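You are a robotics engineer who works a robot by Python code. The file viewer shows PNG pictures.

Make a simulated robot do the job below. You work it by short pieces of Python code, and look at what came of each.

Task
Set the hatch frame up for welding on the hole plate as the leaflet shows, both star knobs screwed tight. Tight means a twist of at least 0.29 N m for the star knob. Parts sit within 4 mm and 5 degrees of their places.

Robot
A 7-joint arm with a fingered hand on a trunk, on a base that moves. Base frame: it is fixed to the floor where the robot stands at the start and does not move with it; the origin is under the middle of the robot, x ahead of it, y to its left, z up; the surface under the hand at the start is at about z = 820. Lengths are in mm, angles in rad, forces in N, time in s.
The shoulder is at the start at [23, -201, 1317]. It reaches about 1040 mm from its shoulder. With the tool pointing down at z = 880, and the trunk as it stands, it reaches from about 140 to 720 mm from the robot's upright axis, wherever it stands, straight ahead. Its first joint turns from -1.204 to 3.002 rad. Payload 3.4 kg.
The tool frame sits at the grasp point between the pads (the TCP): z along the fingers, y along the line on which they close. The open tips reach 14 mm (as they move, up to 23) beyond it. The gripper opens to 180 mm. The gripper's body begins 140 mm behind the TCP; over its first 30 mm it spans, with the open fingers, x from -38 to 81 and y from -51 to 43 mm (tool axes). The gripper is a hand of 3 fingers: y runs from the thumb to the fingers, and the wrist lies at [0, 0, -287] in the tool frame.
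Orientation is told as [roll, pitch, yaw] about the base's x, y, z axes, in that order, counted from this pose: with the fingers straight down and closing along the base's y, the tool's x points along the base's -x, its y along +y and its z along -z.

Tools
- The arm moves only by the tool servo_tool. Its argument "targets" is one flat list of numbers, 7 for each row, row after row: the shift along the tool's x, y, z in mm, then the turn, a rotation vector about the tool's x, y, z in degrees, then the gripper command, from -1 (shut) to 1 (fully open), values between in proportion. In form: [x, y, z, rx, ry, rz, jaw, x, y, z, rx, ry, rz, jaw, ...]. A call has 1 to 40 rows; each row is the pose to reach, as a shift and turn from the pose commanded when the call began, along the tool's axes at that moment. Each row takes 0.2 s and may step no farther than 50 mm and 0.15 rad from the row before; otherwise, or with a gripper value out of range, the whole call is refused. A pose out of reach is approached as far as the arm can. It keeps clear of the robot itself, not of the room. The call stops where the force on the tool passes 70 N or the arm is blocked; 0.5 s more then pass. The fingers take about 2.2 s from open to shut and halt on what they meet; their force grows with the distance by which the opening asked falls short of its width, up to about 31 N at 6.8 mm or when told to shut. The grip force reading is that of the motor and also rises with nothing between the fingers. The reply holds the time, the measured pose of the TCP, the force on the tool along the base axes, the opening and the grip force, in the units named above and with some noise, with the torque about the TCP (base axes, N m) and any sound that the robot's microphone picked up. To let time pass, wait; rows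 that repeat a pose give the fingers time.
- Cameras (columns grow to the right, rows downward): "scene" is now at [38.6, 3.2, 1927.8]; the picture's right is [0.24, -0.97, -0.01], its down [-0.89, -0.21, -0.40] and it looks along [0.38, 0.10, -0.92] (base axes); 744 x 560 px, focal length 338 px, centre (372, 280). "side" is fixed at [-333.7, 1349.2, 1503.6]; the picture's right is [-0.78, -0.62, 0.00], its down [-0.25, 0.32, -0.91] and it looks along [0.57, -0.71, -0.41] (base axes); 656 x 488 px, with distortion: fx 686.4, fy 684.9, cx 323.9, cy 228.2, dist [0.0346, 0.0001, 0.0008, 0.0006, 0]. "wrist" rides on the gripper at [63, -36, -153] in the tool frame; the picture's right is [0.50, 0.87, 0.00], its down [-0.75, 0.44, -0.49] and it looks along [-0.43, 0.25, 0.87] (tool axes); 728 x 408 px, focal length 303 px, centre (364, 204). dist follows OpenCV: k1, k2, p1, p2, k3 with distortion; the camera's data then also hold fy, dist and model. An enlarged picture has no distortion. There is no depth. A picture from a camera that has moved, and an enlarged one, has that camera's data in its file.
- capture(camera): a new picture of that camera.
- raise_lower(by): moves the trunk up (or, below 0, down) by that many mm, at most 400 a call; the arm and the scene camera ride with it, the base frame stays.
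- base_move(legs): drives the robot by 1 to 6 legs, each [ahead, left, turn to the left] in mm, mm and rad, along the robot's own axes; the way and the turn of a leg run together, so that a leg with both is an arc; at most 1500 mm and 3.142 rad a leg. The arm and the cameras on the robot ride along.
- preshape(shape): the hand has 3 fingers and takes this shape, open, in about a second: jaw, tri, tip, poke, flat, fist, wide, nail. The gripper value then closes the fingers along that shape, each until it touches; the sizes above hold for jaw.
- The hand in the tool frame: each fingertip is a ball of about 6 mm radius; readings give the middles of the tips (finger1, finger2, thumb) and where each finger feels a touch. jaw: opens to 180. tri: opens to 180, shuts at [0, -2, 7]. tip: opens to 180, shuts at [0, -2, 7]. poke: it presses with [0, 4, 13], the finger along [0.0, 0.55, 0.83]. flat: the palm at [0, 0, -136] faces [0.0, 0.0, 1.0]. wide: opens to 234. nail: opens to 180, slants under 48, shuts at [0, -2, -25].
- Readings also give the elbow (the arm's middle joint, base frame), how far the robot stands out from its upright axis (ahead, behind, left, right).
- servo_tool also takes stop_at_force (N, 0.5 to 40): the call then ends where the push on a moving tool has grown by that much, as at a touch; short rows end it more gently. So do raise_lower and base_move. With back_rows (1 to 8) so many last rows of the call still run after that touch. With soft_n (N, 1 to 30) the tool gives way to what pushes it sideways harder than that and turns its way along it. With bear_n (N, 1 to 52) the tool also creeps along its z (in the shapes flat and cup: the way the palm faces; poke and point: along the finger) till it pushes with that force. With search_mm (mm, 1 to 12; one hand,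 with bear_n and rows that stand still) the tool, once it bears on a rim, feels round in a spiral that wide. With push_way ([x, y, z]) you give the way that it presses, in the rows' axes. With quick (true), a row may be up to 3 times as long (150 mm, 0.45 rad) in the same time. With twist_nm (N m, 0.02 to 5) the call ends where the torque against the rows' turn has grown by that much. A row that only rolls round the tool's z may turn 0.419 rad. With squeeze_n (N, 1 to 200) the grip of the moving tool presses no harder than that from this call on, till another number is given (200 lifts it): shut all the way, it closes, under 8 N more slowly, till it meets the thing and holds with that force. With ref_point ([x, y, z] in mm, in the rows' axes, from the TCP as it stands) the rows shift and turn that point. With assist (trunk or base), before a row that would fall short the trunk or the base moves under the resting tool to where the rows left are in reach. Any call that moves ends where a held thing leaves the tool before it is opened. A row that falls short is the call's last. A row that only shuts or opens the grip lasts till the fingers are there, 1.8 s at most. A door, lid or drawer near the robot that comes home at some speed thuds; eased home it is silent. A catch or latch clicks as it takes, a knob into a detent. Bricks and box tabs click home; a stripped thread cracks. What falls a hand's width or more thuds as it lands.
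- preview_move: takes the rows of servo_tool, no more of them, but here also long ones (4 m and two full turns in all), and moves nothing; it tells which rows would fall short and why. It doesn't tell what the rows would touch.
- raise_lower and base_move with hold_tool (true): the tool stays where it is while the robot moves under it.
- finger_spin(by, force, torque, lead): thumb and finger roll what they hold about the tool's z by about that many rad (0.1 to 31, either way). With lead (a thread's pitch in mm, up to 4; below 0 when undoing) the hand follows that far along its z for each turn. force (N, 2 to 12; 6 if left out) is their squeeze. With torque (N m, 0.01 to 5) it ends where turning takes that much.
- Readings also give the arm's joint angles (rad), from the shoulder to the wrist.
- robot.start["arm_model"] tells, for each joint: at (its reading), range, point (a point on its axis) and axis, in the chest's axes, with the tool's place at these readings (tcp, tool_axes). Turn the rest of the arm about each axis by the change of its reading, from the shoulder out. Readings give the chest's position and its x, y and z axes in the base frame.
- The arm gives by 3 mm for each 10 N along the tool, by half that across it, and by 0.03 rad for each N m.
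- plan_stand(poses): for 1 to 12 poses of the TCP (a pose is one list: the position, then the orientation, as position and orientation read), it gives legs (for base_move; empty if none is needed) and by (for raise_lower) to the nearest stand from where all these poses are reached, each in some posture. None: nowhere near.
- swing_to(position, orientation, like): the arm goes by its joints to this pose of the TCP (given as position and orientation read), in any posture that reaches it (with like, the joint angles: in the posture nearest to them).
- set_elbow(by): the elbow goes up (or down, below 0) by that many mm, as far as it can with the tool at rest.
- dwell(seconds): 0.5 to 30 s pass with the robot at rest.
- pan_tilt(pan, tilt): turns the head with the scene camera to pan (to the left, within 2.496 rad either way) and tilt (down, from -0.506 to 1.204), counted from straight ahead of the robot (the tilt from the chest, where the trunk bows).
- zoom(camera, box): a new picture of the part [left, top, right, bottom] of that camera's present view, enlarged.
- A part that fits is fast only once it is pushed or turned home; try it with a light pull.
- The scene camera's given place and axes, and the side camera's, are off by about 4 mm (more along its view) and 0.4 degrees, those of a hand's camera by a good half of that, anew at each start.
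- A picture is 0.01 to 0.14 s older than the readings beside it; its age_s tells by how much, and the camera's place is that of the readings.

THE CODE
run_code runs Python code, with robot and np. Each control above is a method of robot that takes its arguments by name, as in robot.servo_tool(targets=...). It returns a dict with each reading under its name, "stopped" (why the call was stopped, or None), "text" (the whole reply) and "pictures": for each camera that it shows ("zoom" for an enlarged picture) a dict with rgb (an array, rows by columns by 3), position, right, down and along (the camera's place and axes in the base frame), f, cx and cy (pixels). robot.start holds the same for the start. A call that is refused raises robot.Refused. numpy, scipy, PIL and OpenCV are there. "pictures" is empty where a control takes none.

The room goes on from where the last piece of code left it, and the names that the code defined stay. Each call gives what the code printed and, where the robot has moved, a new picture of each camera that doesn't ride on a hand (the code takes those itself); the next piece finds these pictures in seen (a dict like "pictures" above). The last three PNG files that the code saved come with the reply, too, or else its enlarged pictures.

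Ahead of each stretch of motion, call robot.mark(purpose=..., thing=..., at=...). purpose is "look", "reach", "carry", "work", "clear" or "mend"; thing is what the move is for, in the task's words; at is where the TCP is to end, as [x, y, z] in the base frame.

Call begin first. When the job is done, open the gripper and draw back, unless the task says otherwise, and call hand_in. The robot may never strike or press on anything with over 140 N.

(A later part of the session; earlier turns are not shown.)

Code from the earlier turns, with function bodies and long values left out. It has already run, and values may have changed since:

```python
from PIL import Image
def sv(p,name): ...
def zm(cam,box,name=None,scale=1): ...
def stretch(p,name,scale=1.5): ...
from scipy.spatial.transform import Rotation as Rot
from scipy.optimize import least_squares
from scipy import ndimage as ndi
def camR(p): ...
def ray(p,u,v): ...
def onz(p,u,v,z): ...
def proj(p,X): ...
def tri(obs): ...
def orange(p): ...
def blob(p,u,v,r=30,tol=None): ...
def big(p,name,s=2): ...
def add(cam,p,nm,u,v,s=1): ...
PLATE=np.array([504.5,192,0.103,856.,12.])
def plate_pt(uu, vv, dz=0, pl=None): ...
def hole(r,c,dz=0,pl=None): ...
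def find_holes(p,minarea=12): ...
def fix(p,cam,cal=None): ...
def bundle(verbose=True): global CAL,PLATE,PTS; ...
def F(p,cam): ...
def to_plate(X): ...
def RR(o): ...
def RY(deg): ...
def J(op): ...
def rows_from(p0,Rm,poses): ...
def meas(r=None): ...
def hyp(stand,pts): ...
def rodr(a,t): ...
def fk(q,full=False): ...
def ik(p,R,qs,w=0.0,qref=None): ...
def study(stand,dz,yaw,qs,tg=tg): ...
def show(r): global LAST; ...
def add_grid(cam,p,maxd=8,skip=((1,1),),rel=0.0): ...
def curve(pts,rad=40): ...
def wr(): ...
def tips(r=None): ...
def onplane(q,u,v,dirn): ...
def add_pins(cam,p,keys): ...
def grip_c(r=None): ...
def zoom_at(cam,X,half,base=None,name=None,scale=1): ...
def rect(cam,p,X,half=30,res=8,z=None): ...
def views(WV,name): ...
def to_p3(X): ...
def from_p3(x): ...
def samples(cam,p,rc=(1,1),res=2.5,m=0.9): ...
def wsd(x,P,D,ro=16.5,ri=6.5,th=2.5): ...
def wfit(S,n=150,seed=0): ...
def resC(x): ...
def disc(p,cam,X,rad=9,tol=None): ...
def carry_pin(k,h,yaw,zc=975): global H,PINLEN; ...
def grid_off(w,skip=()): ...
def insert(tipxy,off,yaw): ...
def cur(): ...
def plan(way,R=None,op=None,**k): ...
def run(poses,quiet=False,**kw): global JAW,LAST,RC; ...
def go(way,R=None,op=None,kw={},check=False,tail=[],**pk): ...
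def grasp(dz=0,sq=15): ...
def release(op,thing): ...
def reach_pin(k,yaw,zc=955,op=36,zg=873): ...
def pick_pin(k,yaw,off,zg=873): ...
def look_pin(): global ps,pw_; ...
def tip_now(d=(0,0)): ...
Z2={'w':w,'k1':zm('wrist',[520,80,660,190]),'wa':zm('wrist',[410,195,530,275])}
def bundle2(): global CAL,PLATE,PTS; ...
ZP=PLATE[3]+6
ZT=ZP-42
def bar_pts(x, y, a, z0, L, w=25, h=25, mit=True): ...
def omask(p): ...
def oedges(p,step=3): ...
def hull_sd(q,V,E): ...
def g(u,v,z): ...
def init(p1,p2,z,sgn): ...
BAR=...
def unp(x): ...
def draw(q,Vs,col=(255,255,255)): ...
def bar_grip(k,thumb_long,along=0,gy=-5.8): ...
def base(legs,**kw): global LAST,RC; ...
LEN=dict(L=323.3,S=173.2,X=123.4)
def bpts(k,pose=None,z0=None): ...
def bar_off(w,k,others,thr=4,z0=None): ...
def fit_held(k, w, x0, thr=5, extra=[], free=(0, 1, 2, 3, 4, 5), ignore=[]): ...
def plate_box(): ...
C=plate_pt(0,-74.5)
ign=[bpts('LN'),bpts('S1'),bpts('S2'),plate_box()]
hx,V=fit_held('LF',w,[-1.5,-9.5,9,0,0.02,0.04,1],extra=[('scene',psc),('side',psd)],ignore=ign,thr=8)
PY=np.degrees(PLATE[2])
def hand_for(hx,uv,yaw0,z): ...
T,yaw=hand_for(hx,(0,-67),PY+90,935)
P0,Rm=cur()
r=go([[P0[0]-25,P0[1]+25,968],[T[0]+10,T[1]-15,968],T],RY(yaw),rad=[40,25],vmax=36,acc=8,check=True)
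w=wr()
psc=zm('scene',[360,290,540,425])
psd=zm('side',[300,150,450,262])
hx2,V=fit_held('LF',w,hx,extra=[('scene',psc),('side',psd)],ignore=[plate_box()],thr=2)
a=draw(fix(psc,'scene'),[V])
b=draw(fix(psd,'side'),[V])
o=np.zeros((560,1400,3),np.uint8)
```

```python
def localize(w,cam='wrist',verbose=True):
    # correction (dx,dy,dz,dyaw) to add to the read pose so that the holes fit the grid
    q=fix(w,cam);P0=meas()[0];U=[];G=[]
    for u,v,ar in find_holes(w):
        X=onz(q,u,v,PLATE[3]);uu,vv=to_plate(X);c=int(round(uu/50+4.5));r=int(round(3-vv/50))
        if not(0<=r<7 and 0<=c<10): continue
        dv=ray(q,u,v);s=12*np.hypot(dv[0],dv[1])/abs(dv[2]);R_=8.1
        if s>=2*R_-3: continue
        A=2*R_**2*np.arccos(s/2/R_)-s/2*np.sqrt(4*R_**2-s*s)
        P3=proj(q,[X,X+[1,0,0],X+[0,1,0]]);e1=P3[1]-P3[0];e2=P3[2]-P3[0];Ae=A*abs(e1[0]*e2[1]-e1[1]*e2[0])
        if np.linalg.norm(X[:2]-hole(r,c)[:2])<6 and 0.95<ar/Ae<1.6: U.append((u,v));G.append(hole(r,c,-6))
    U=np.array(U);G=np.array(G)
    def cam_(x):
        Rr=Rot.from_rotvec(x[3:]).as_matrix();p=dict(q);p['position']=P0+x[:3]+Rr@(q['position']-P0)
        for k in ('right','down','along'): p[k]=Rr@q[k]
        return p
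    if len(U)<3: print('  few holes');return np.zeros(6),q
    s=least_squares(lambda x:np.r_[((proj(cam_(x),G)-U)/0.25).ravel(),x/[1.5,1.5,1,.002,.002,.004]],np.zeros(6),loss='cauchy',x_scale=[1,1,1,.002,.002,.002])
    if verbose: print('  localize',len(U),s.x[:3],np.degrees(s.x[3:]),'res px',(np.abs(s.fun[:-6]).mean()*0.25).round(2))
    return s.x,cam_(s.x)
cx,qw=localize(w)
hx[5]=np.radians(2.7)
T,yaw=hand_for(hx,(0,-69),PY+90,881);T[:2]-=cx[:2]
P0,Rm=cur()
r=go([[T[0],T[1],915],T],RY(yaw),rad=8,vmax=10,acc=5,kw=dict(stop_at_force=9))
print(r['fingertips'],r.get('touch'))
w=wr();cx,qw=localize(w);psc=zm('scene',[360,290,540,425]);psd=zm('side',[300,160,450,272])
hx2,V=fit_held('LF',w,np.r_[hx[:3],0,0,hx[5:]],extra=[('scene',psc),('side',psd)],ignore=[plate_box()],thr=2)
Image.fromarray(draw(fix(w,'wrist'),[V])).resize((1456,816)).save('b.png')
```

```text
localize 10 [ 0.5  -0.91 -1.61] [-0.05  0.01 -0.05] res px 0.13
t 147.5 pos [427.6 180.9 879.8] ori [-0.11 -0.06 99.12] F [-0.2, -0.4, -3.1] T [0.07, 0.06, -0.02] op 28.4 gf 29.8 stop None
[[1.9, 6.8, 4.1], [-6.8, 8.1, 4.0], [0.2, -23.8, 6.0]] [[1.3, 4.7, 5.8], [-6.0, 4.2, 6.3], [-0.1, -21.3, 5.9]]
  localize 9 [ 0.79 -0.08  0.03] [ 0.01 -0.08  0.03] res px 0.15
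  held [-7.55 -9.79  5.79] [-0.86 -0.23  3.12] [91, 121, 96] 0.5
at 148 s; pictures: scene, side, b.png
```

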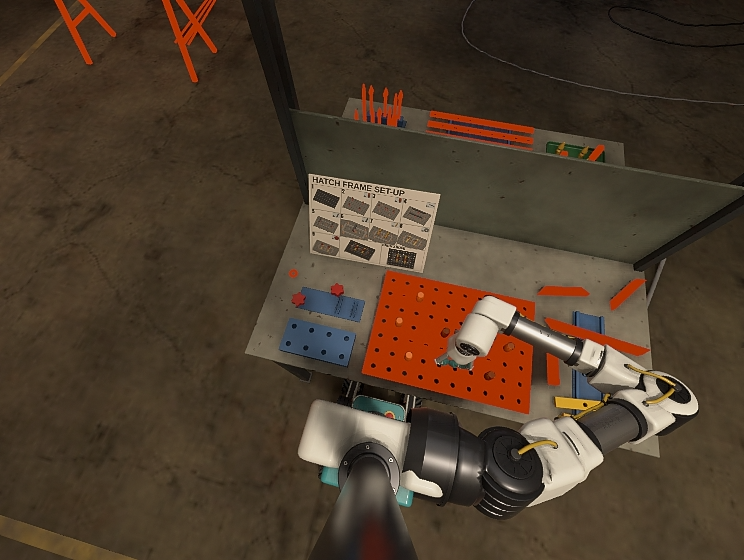

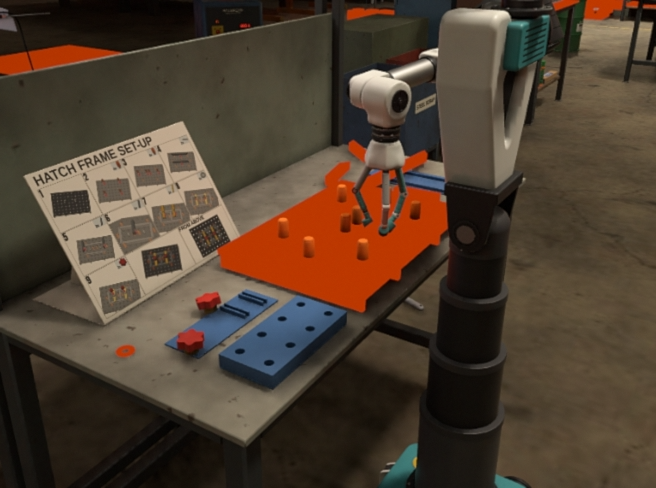

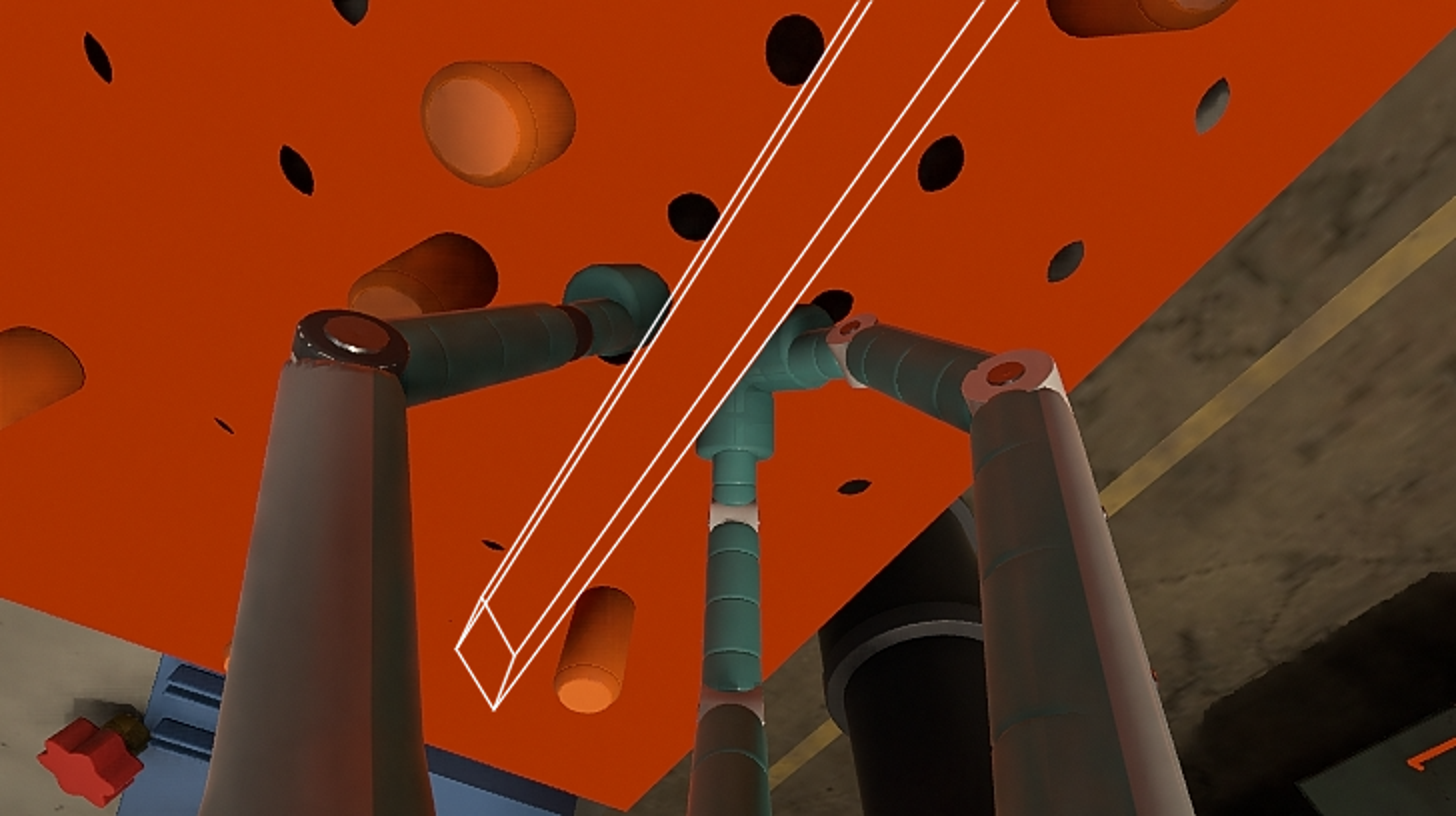

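```python
hx[0]=-2.9;hx[5]=np.radians(3.0)
T,yaw=hand_for(hx,(0,-76.6),PY+90,878.3);T[:2]-=cx[:2]
robot.mark(purpose='work',thing='long frame bar against the stop pins',at=[float(v) for v in T])
r=go([T],RY(yaw),vmax=2.5,acc=2,kw=dict(stop_at_force=9))
print(r['fingertips'],r.get('touch'))
w=wr();cx,qw=localize(w)
P0,Rm=meas();print('bar centre',to_plate(P0+cx[:3]+Rm@np.r_[hx[:2],0]))
FR={'near':np.r_[plate_pt(0,-75.5)[:2],PLATE[2]+np.pi],'far':np.r_[plate_pt(0,75.5)[:2],PLATE[2]]}
Image.fromarray(draw(qw,[bpts('LF',FR['near'],ZP)])).resize((1456,816)).save('b.png')
psd=zm('side',[330,180,440,272]);Image.fromarray(draw(fix(psd,'side'),[bpts('LF',FR['near'],ZP)])).save('a.png')
```

```text
t 148.9 pos [419.6 177.8 881. ] ori [-0.11 -0.06 99.12] F [3.7, 1.2, 0.3] T [0.04, 0.06, 0.01] op 28.9 gf 29.7 stop None
[[1.7, 5.9, 3.1], [-6.9, 5.7, 3.9], [-0.1, -25.5, 7.2]] [[2.4, 2.9, 6.0], [-6.1, 2.9, 5.9], [-0.2, -21.9, 6.3]]
  localize 7 [-1.02 -0.86 -0.29] [-0.06  0.01 -0.1 ] res px 0.09
bar centre [ -0.05 -78.34]
at 149 s; pictures: scene, side, b.png, a.png
```

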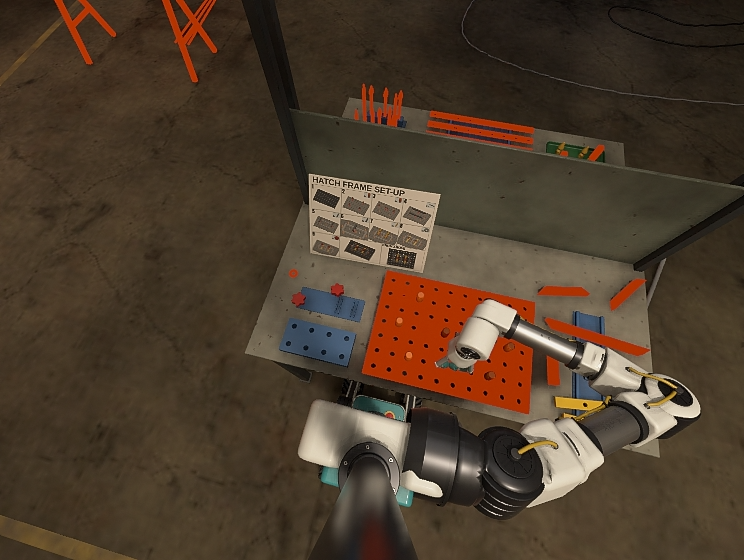

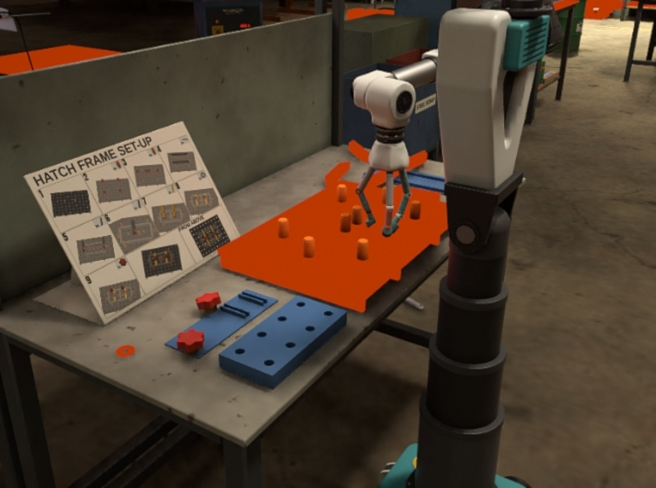

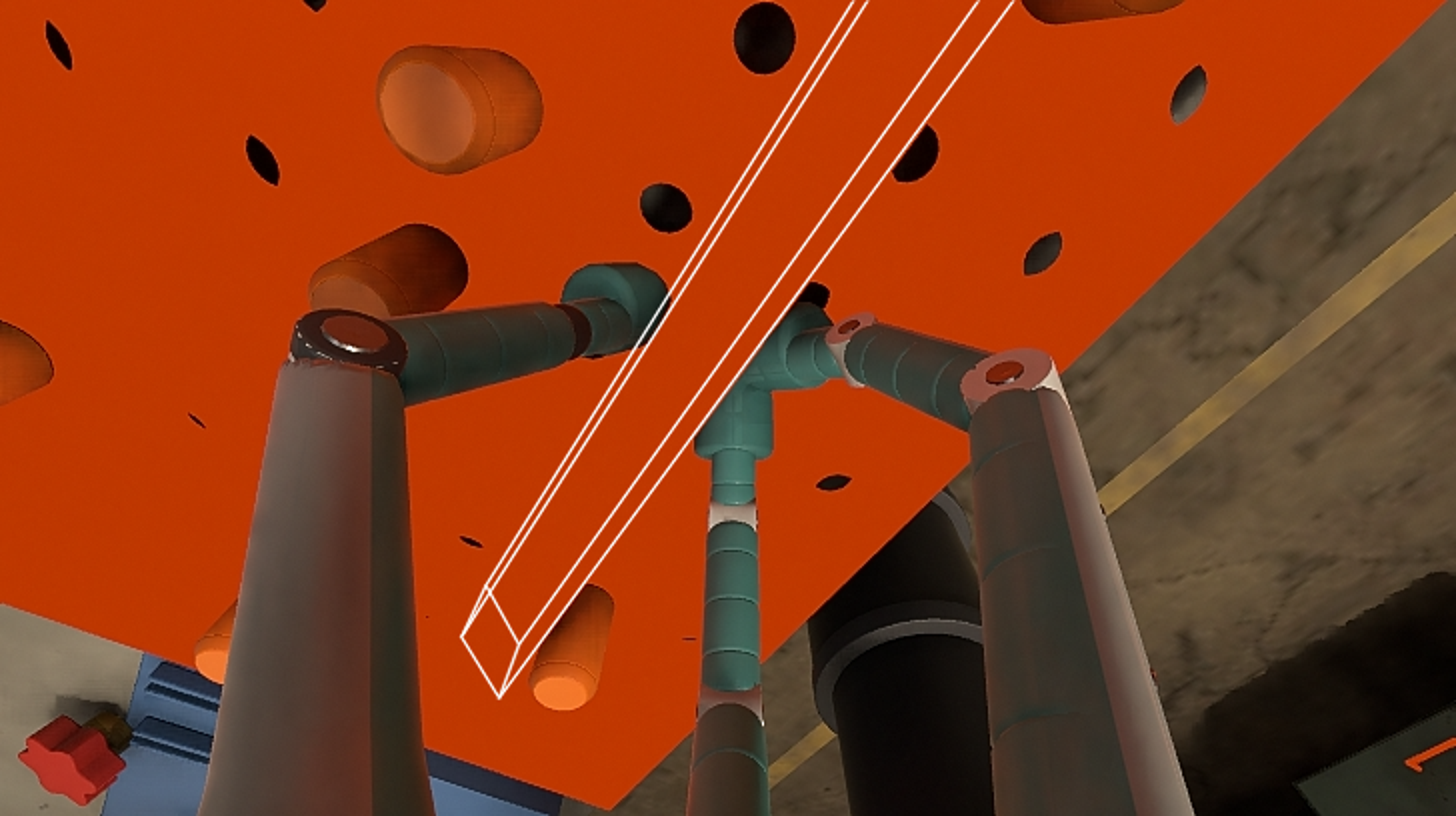

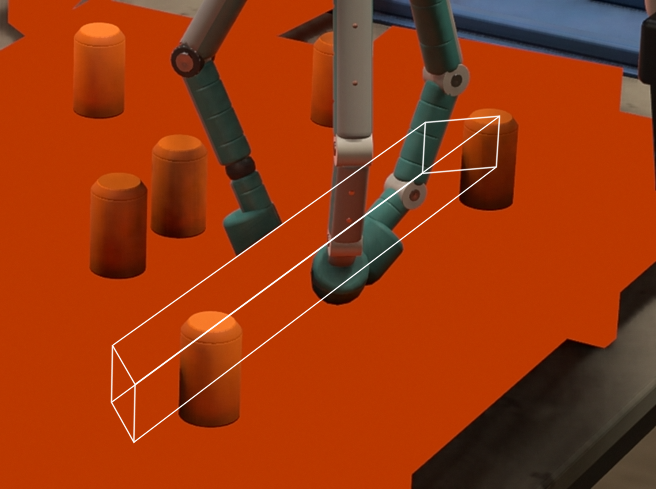

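```python
P0,Rm=cur()
robot.mark(purpose='clear',thing='long frame bar',at=[float(P0[0]+3),float(P0[1]),940.])
r=run([(P0+Rm@[0,-2.5,0],Rm,J(60))]);print(r['fingertips'])
w=wr();cx,qw=localize(w);Z2['near']=(w,qw)
T,yaw=bar_grip('LN',True,along=-38,gy=-5.0);print(T,yaw)
robot.mark(purpose='reach',thing='second long frame bar',at=[float(T[0]),float(T[1]),854.])
P0,Rm=cur()
go([[P0[0],P0[1],962],[T[0],T[1],950],[T[0],T[1],885]],RY(yaw),op=52,rad=[30,35],turn=(0.2,0.9),jawspan=(0.3,0.9),check=True)
w=wr();x=bar_off(w,'LN',['S1','S2','X'])
Image.fromarray(draw(fix(w,'wrist'),[bpts('LN',BAR['LN']+x)])).resize((1456,816)).save('a.png')
psc=zm('scene',[360,290,540,425]);Image.fromarray(draw(fix(psc,'scene'),[bpts('LF',FR['near'],ZP)])).resize((1116,840)).save('b.png')
```

```text
t 149.7 pos [420.9 176.1 879.3] ori [-0.11 -0.06 99.12] F [-1.2, -0.3, 0.4] T [-0.03, -0.02, -0.01] op 34.4 gf 0.0 stop None
[[4.3, 9.4, 3.3], [-9.2, 9.0, 4.0], [0.3, -28.0, 5.5]]
  localize 8 [ 1.3  -1.34 -0.45] [ 0.01  0.01 -0.  ] res px 0.14
[ 656.98 -293.67    0.  ] 90.28390182511316
t 154.3 pos [ 659.1 -292.   883.7] ori [-0.11  0.06 90.53] F [-0.6, 0.0, -0.8] T [-0.02, 0.0, 0.02] op 52.6 gf 0.0 stop None
  bar offset [-0.74  2.45] -0.1 1480 0.54
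at 154 s; pictures: scene, side, a.png, b.png
```

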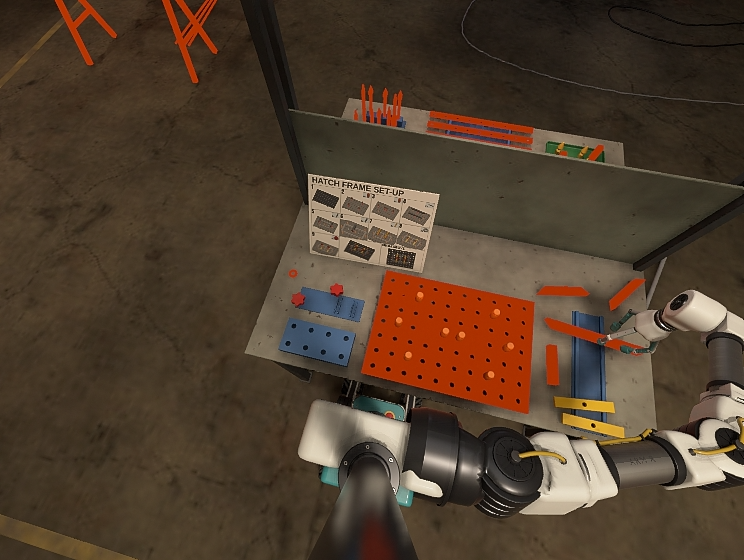

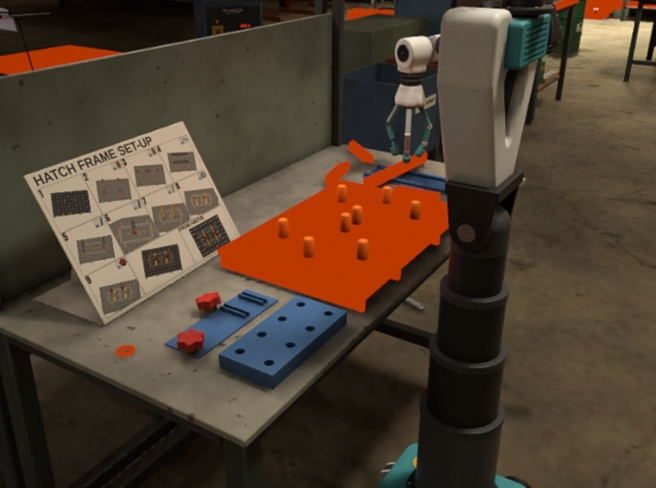

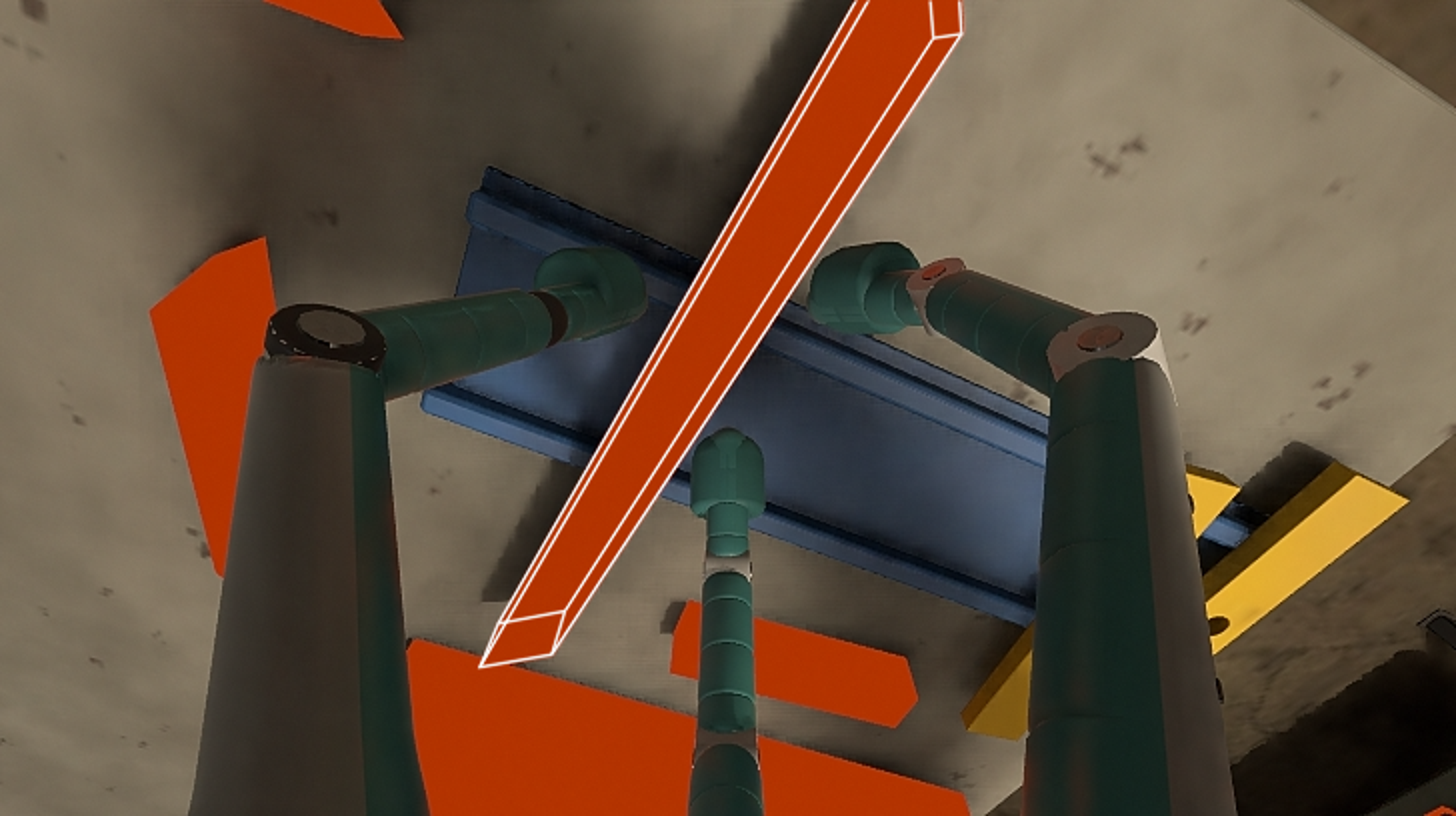

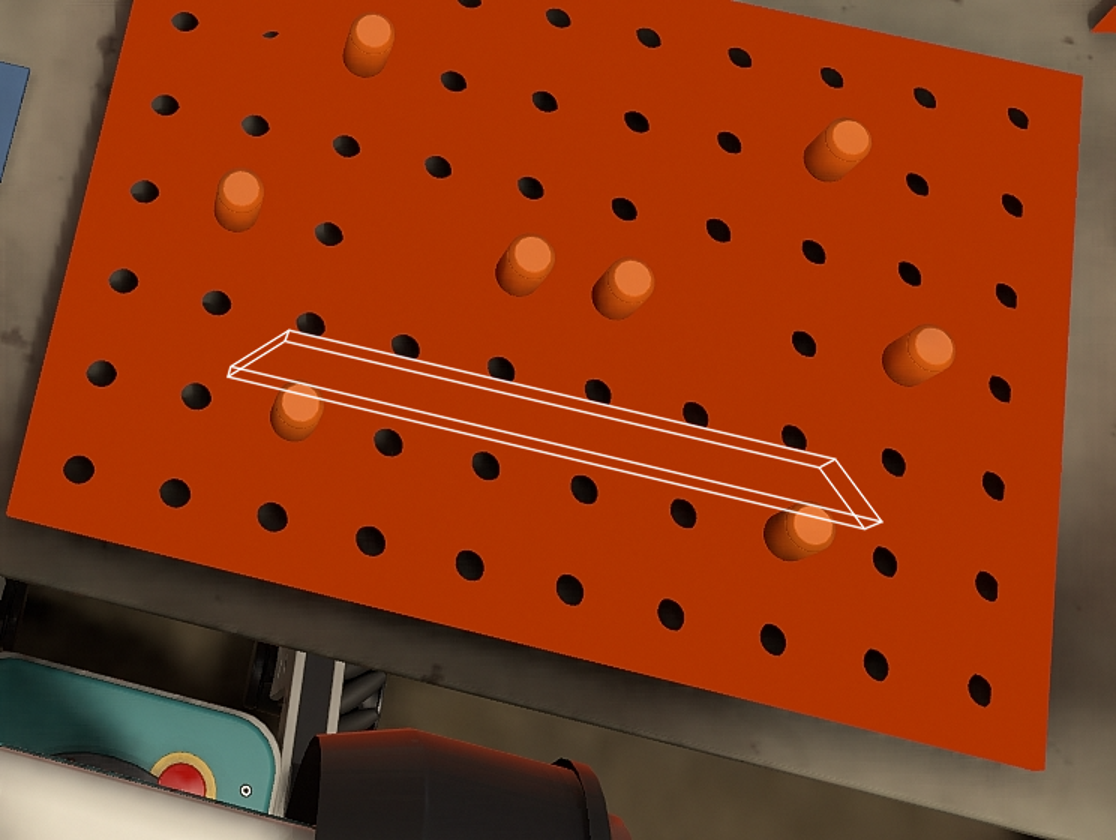

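```python
T,yaw=bar_grip('LN',True,along=-38,gy=-5.0);T[:2]+=x[:2]
r=go([[T[0],T[1],872],[T[0],T[1],854]],RY(yaw),rad=5,vmax=12,acc=6,tail=[J(24)],kw=dict(squeeze_n=200))
print(r['fingertips'],r.get('touch'))
w=wr();x=bar_off(w,'LN',[])
P0,Rm=meas();b=Rm.T@(np.r_[(BAR['LN']+x)[:2],ZT+13.8+12.4]-P0);print('bar in tool',b)
Image.fromarray(draw(fix(w,'wrist'),[bpts('LN',BAR['LN']+x)])).resize((1456,816)).save('a.png')
```

```text
t 157.9 pos [ 657.3 -290.8  856. ] ori [-0.11  0.06 90.64] F [0.3, -0.7, 0.1] T [-0.01, 0.04, 0.02] op 30.9 gf 31.5 stop None
[[4.7, 8.0, 2.9], [-2.8, 7.7, 3.2], [0.4, -23.3, 5.9]] [[3.3, 4.4, 5.0], [-3.9, 4.6, 4.7], [0.9, -19.9, 5.4]]
  bar offset [ 1.99 -1.62] 1.79 788 0.43
bar in tool [-33.47  -6.84  11.83]
at 158 s; pictures: scene, side, a.png
```

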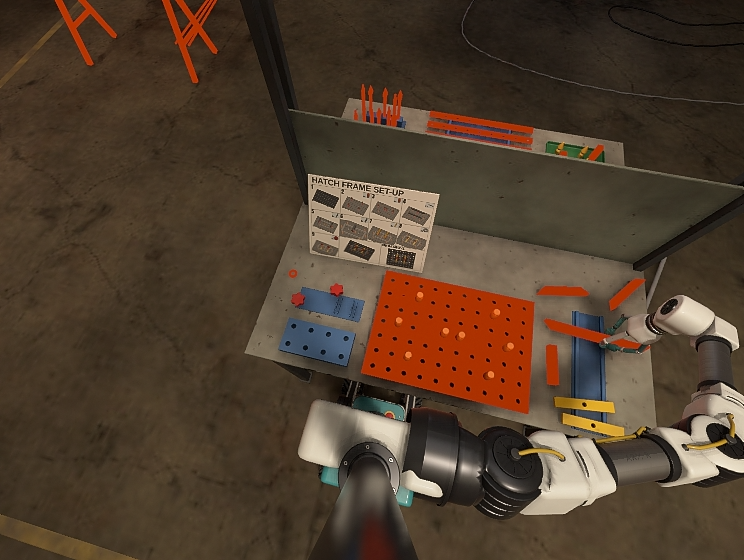

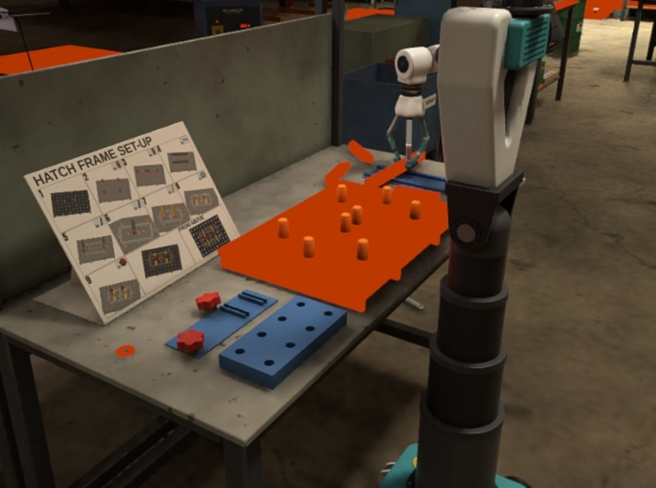

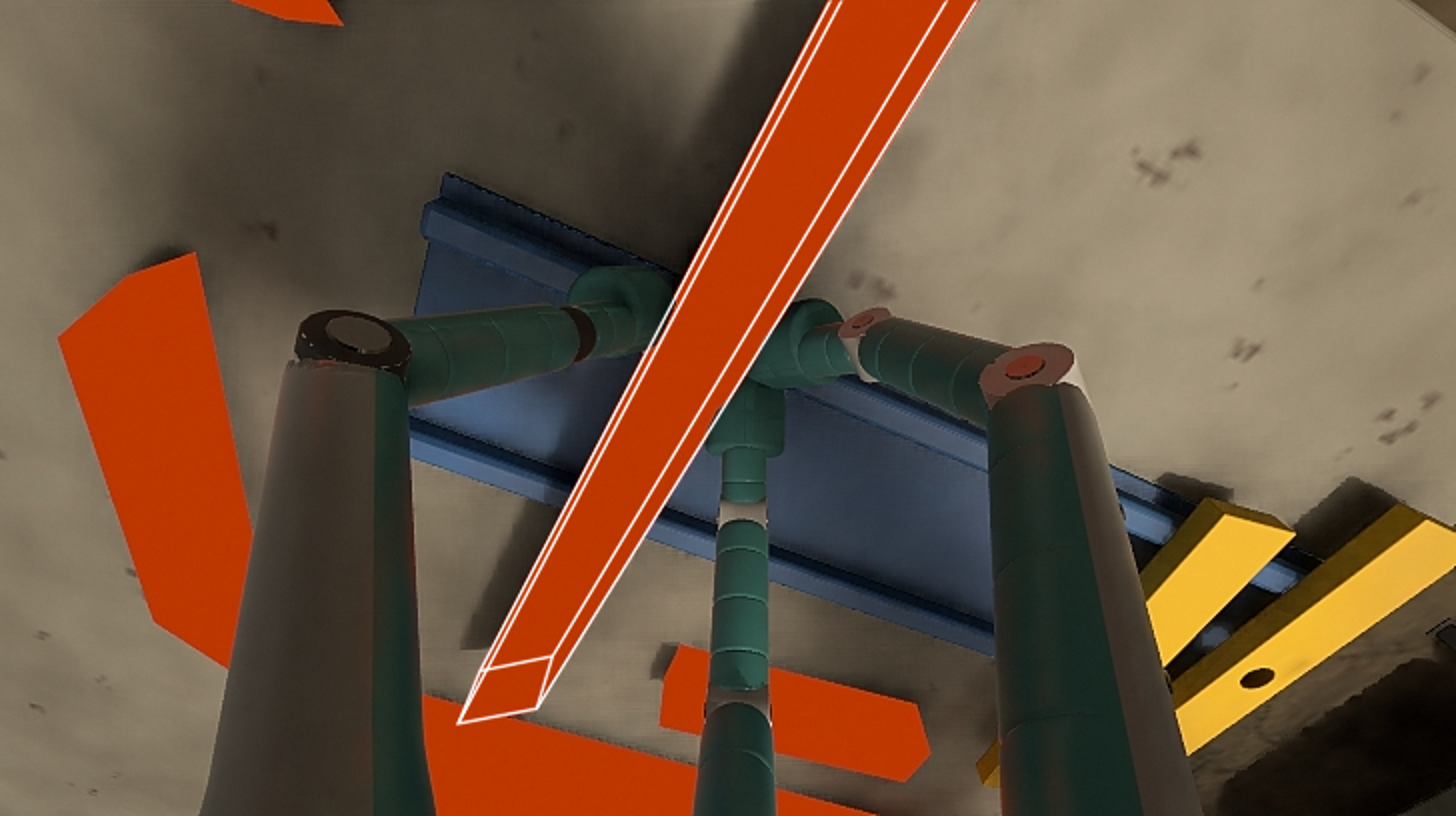

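```python
C=plate_pt(-20,290);robot.mark(purpose='carry',thing='second long frame bar, first used to sweep the washer out from under the plate',at=[float(C[0]),float(C[1]),843.])
P0,Rm=cur()
r=go([[P0[0],P0[1],P0[2]+28]],RY(yaw),vmax=10,acc=5)
print(r['fingertips'],r.get('touch'))
def two(psc,psd,V,name='a.png'):
    a=draw(fix(psc,'scene'),V);b=draw(fix(psd,'side'),V);o=np.zeros((560,1400,3),np.uint8);o[:a.shape[0],:a.shape[1]]=a;o[:b.shape[0],744:744+b.shape[1]]=b;Image.fromarray(o).save(name)
w=wr();psc=zm('scene',[535,280,670,381]);psd=zm('side',[335,115,465,212])
ign=[bpts('X'),bpts('S1'),bpts('S2'),plate_box()]
hx,V=fit_held('LN',w,[-34,-7.5,12,0,0.05,-0.02,-1],extra=[('scene',psc),('side',psd)],ignore=ign,thr=12)
two(psc,psd,[V]);Image.fromarray(draw(fix(w,'wrist'),[V])).save('b.png')
```

```text
t 159.4 pos [ 657.  -291.6  884.5] ori [ 0.06  0.17 90.64] F [0.2, 0.1, -4.4] T [-0.14, 0.02, 0.02] op 31.1 gf 30.8 stop None
[[3.6, 6.8, 2.6], [-5.0, 6.7, 4.2], [-0.4, -24.1, 6.1]] [[3.8, 3.8, 4.9], [-4.4, 4.1, 5.7], [0.4, -21.2, 6.7]]
  held [-35.47  -9.65  18.26] [ 0.25 12.72  0.51] [758, 923, 655] 0.5
at 159 s; pictures: scene, side, a.png, b.png
```

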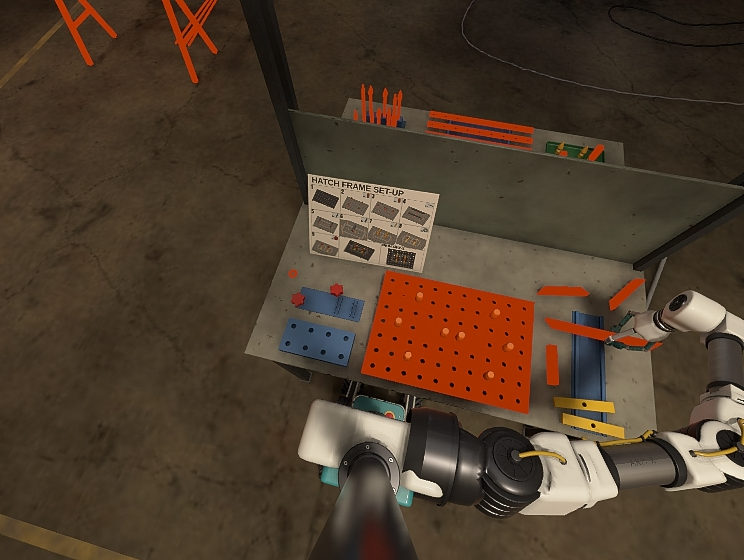

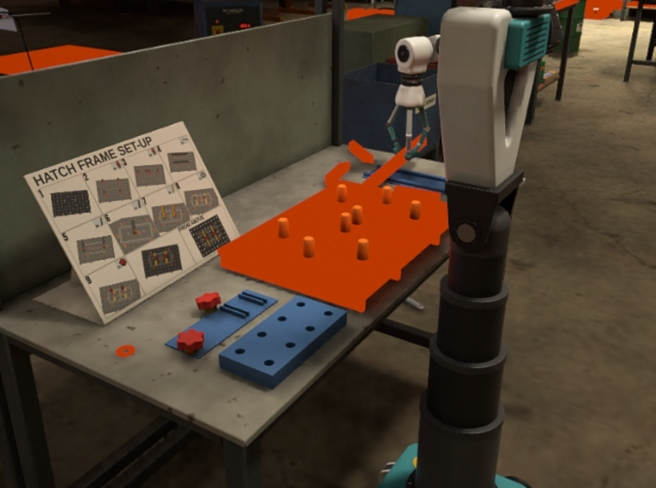

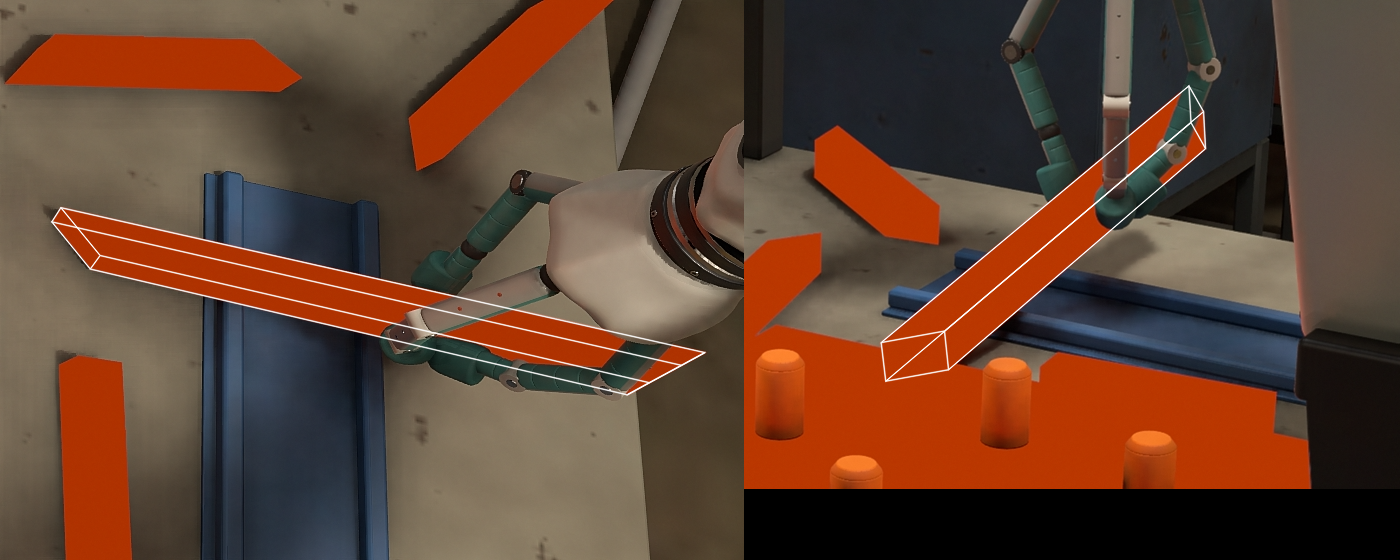

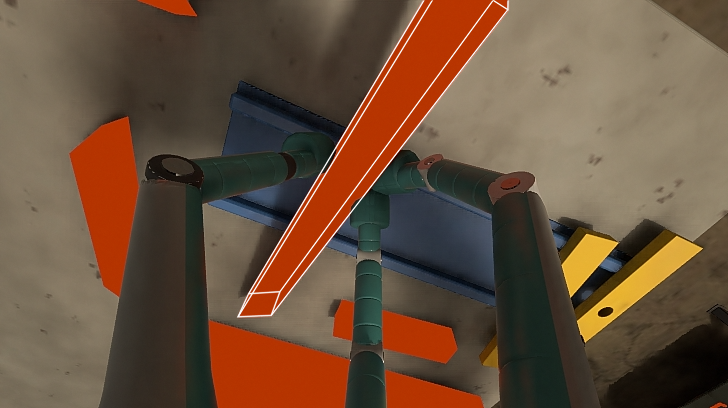

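```python
def RL(yaw,lean): return RY(yaw)@Rot.from_euler('y',-lean,degrees=True).as_matrix()
P0,Rm=cur()
r=go([[P0[0],P0[1]+5,P0[2]+22]],RL(yaw,13),vmax=10,acc=5,minrows=5)
print(r['fingertips'],r.get('touch'))
w=wr();psc=zm('scene',[535,275,680,384]);psd=zm('side',[335,105,465,202])
hx,V=fit_held('LN',w,hx,extra=[('scene',psc),('side',psd)],ignore=ign,thr=12)
print('tip z',V[:,2].round(0))
two(psc,psd,[V]);Image.fromarray(draw(fix(w,'wrist'),[V])).save('b.png')
```

```text
t 161.3 pos [ 657.3 -285.7  906.1] ori [ -0.06 -12.83  90.53] F [0.9, 0.0, -4.6] T [-0.15, 0.08, 0.05] op 30.9 gf 31.4 stop None
[[3.6, 6.8, 2.6], [-5.0, 6.7, 4.2], [-0.4, -24.1, 6.1]] [[3.6, 3.9, 4.4], [-4.5, 4.1, 6.4], [-0.2, -21.2, 6.5]]
  held [-30.89 -10.22  23.9 ] [ 1.24 22.55 -0.18] [590, 624, 718] 0.45
tip z [929. 875. 878. 925. 905. 850. 854. 900.]
at 161 s; pictures: scene, side, a.png, b.png
```

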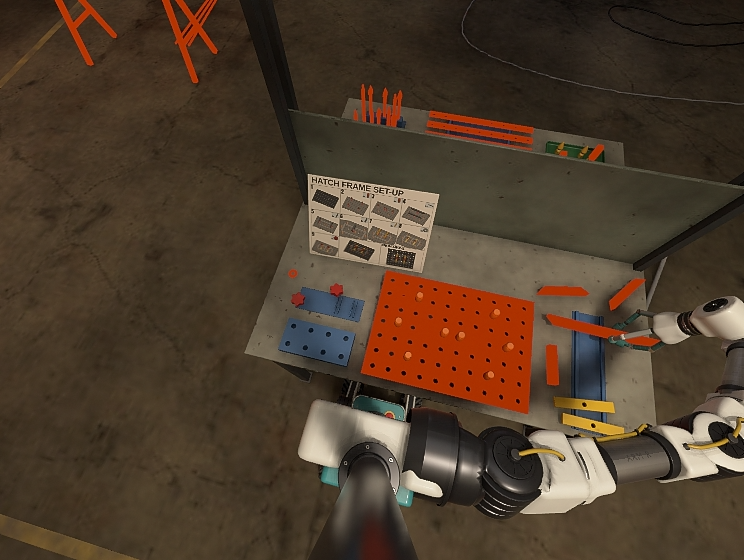

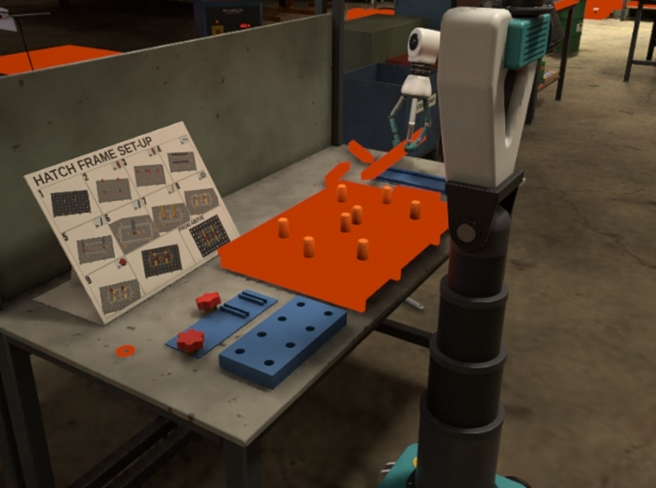

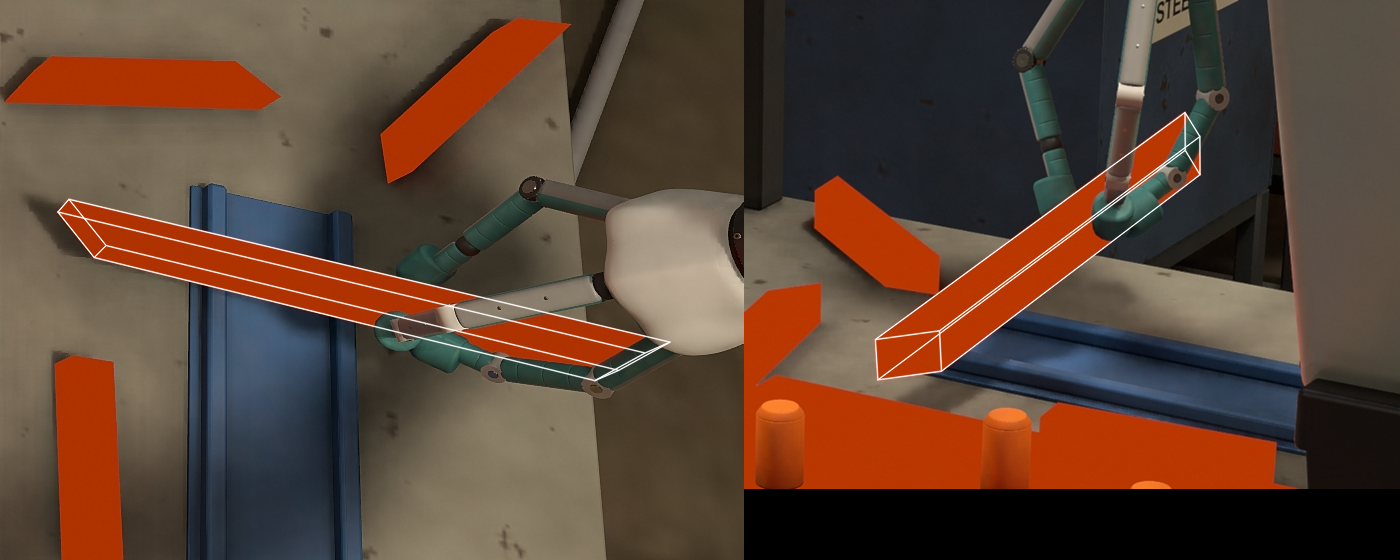

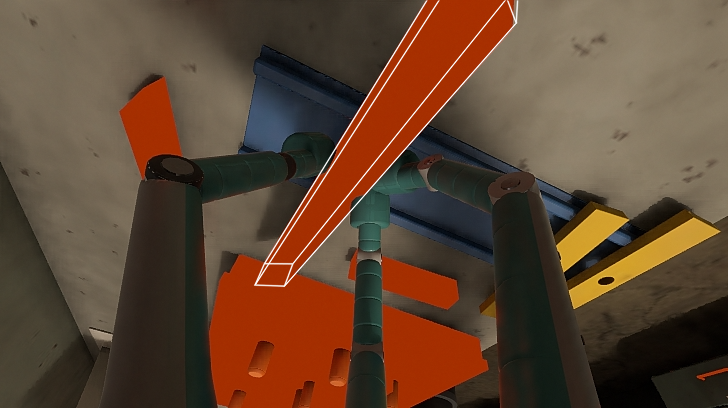

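```python
robot.mark(purpose='mend',thing='second long frame bar: grip nearer its middle',at=[657.,-276.,852.])
P0,Rm=cur()
r=go([[657.2,-290,875],[657.2,-290,854]],RL(yaw,10),vmax=12,acc=5,kw=dict(stop_at_force=10))
P0,Rm=cur();r=run([(P0,Rm,J(52))])
w=wr();psc=zm('scene',[535,280,670,381])
def refit(k,views,z0,ignore=[],thr=8,x0=None):
    obs=[]
    for cam,p in views:
        q=fix(p,cam) if isinstance(cam,str) else cam;E=oedges(p,1);a=p['rgb'].astype(int)
        gr=ndi.binary_dilation((a[...,1]>a[...,0]+8),iterations=4);E=E[~gr[E[:,1].astype(int),E[:,0].astype(int)]]
        for o in ignore: E=E[np.abs(hull_sd(q,o,E))>2.5]
        obs.append((q,E))
    x=np.array(BAR[k] if x0 is None else x0,float);xi=x.copy()
    for t in (thr*2,thr,thr/2,2):
        sel=[E[np.abs(hull_sd(q,bpts(k,x,z0),E))<t] for q,E in obs]
        s=least_squares(lambda x:np.r_[np.concatenate([hull_sd(q,bpts(k,x,z0),E) for (q,_),E in zip(obs,sel)]),(x-xi)/[3,3,.05]],x,loss='cauchy',f_scale=t/3,x_scale=[1,1,.01]);x=s.x
    print('  refit',x[:2],np.degrees(x[2]).round(2),[len(e) for e in sel],np.abs(s.fun).mean().round(2));return x
xs=refit('LN',[('scene',psc)],ZT+13.8,ign);xw=refit('LN',[('wrist',w)],ZT+13.8,ign,x0=xs)
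Image.fromarray(draw(fix(w,'wrist'),[bpts('LN',xw)])).save('b.png')
```

```text
t 164.1 pos [ 657.5 -290.   854.5] ori [ -0.11 -10.26  90.53] F [0.3, -1.5, -2.5] T [0.07, 0.07, -0.01] op 31.0 gf 31.3 stop None
t 165.8 pos [ 656.1 -288.8  852.8] ori [ -0.23 -10.2   90.64] F [-0.3, 0.1, -0.8] T [-0.02, 0.0, 0.0] op 51.7 gf 0.2 stop None
  refit [ 665.47 -252.89] 0.58 [911] 0.44
  refit [ 665.05 -251.25] 0.6 [828] 0.29
at 166 s; pictures: scene, side, b.png
```

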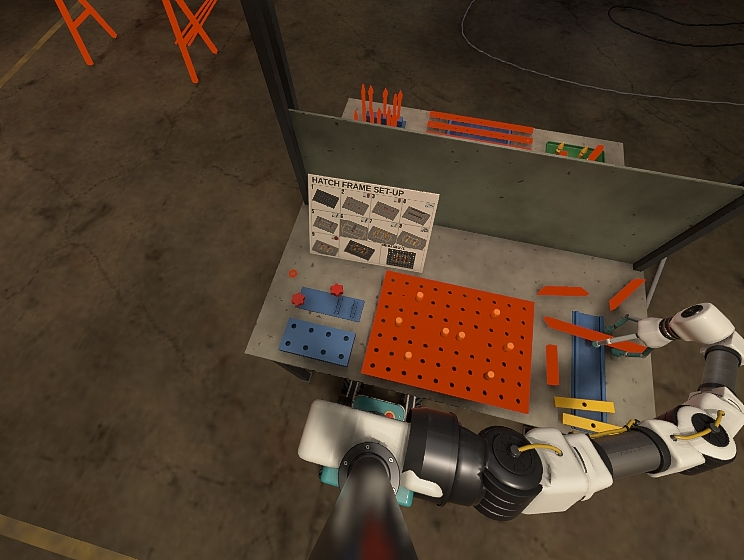

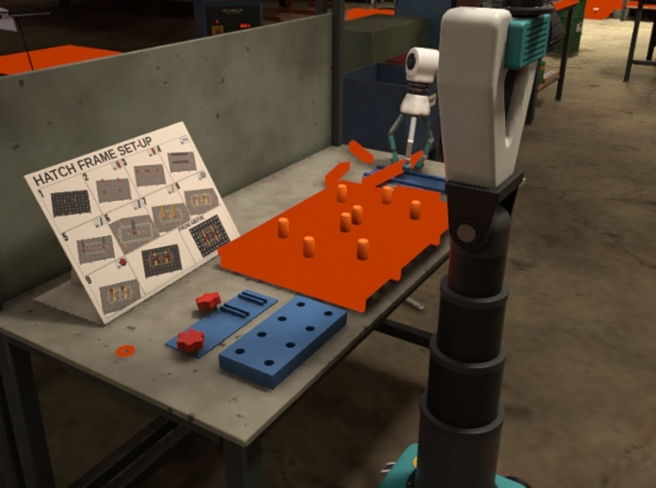

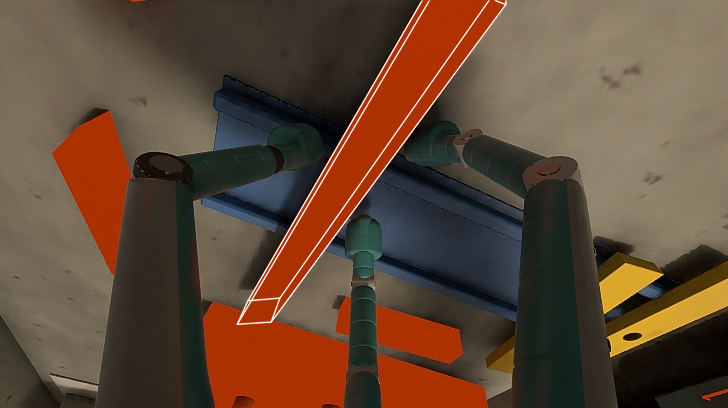

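```python
BAR['LN']=xw.copy()
T,yaw=bar_grip('LN',True,along=-21,gy=-7.0)
r=go([[T[0],T[1],854]],RL(yaw,5),vmax=10,acc=5,minrows=3,tail=[-1.0],kw=dict(squeeze_n=200))
print(r['fingertips'],r.get('touch'))
robot.mark(purpose='carry',thing='second long frame bar, first used to sweep the washer out from under the plate',at=[float(C[0]),float(C[1]),843.])
P0,Rm=cur()
r=go([[P0[0]+3,P0[1]+10,P0[2]+55]],RL(yaw,9),vmax=16,acc=5)
w=wr();psc=zm('scene',[535,275,680,384]);psd=zm('side',[335,105,465,202])
hx,V=fit_held('LN',w,[-21,-9.5,12,0,0.18,0,-1],extra=[('scene',psc),('side',psd)],ignore=ign,thr=12)
print('z',V[:,2].round(0),r['fingertips'],r.get('touch'))
two(psc,psd,[V])
```

```text
t 169.3 pos [ 659.5 -273.7  854.6] ori [ 0.   -4.87 90.53] F [0.4, -0.5, 0.6] T [0.0, 0.06, 0.0] op 28.9 gf 30.9 stop None
[[7.6, 5.6, 3.1], [2.0, 6.6, 4.7], [0.0, -25.2, 5.9]] [None, None, [0.1, -21.6, 5.7]]
t 171.3 pos [ 662.2 -262.6  909.4] ori [ 0.17 -8.88 90.64] F [-0.1, -0.9, -4.0] T [-0.04, 0.04, 0.02] op 28.5 gf 31.0 stop None
  held [-13.86  -8.09  15.9 ] [ 2.35 16.4  -9.07] [563, 610, 545] 0.4
z [930. 887. 889. 926. 906. 862. 865. 901.] [[8.9, 5.9, 3.5], [3.2, 5.3, 5.2], [0.4, -24.8, 4.9]] [None, None, [-0.3, -22.3, 4.6]]
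at 171 s; pictures: scene, side, a.png
```

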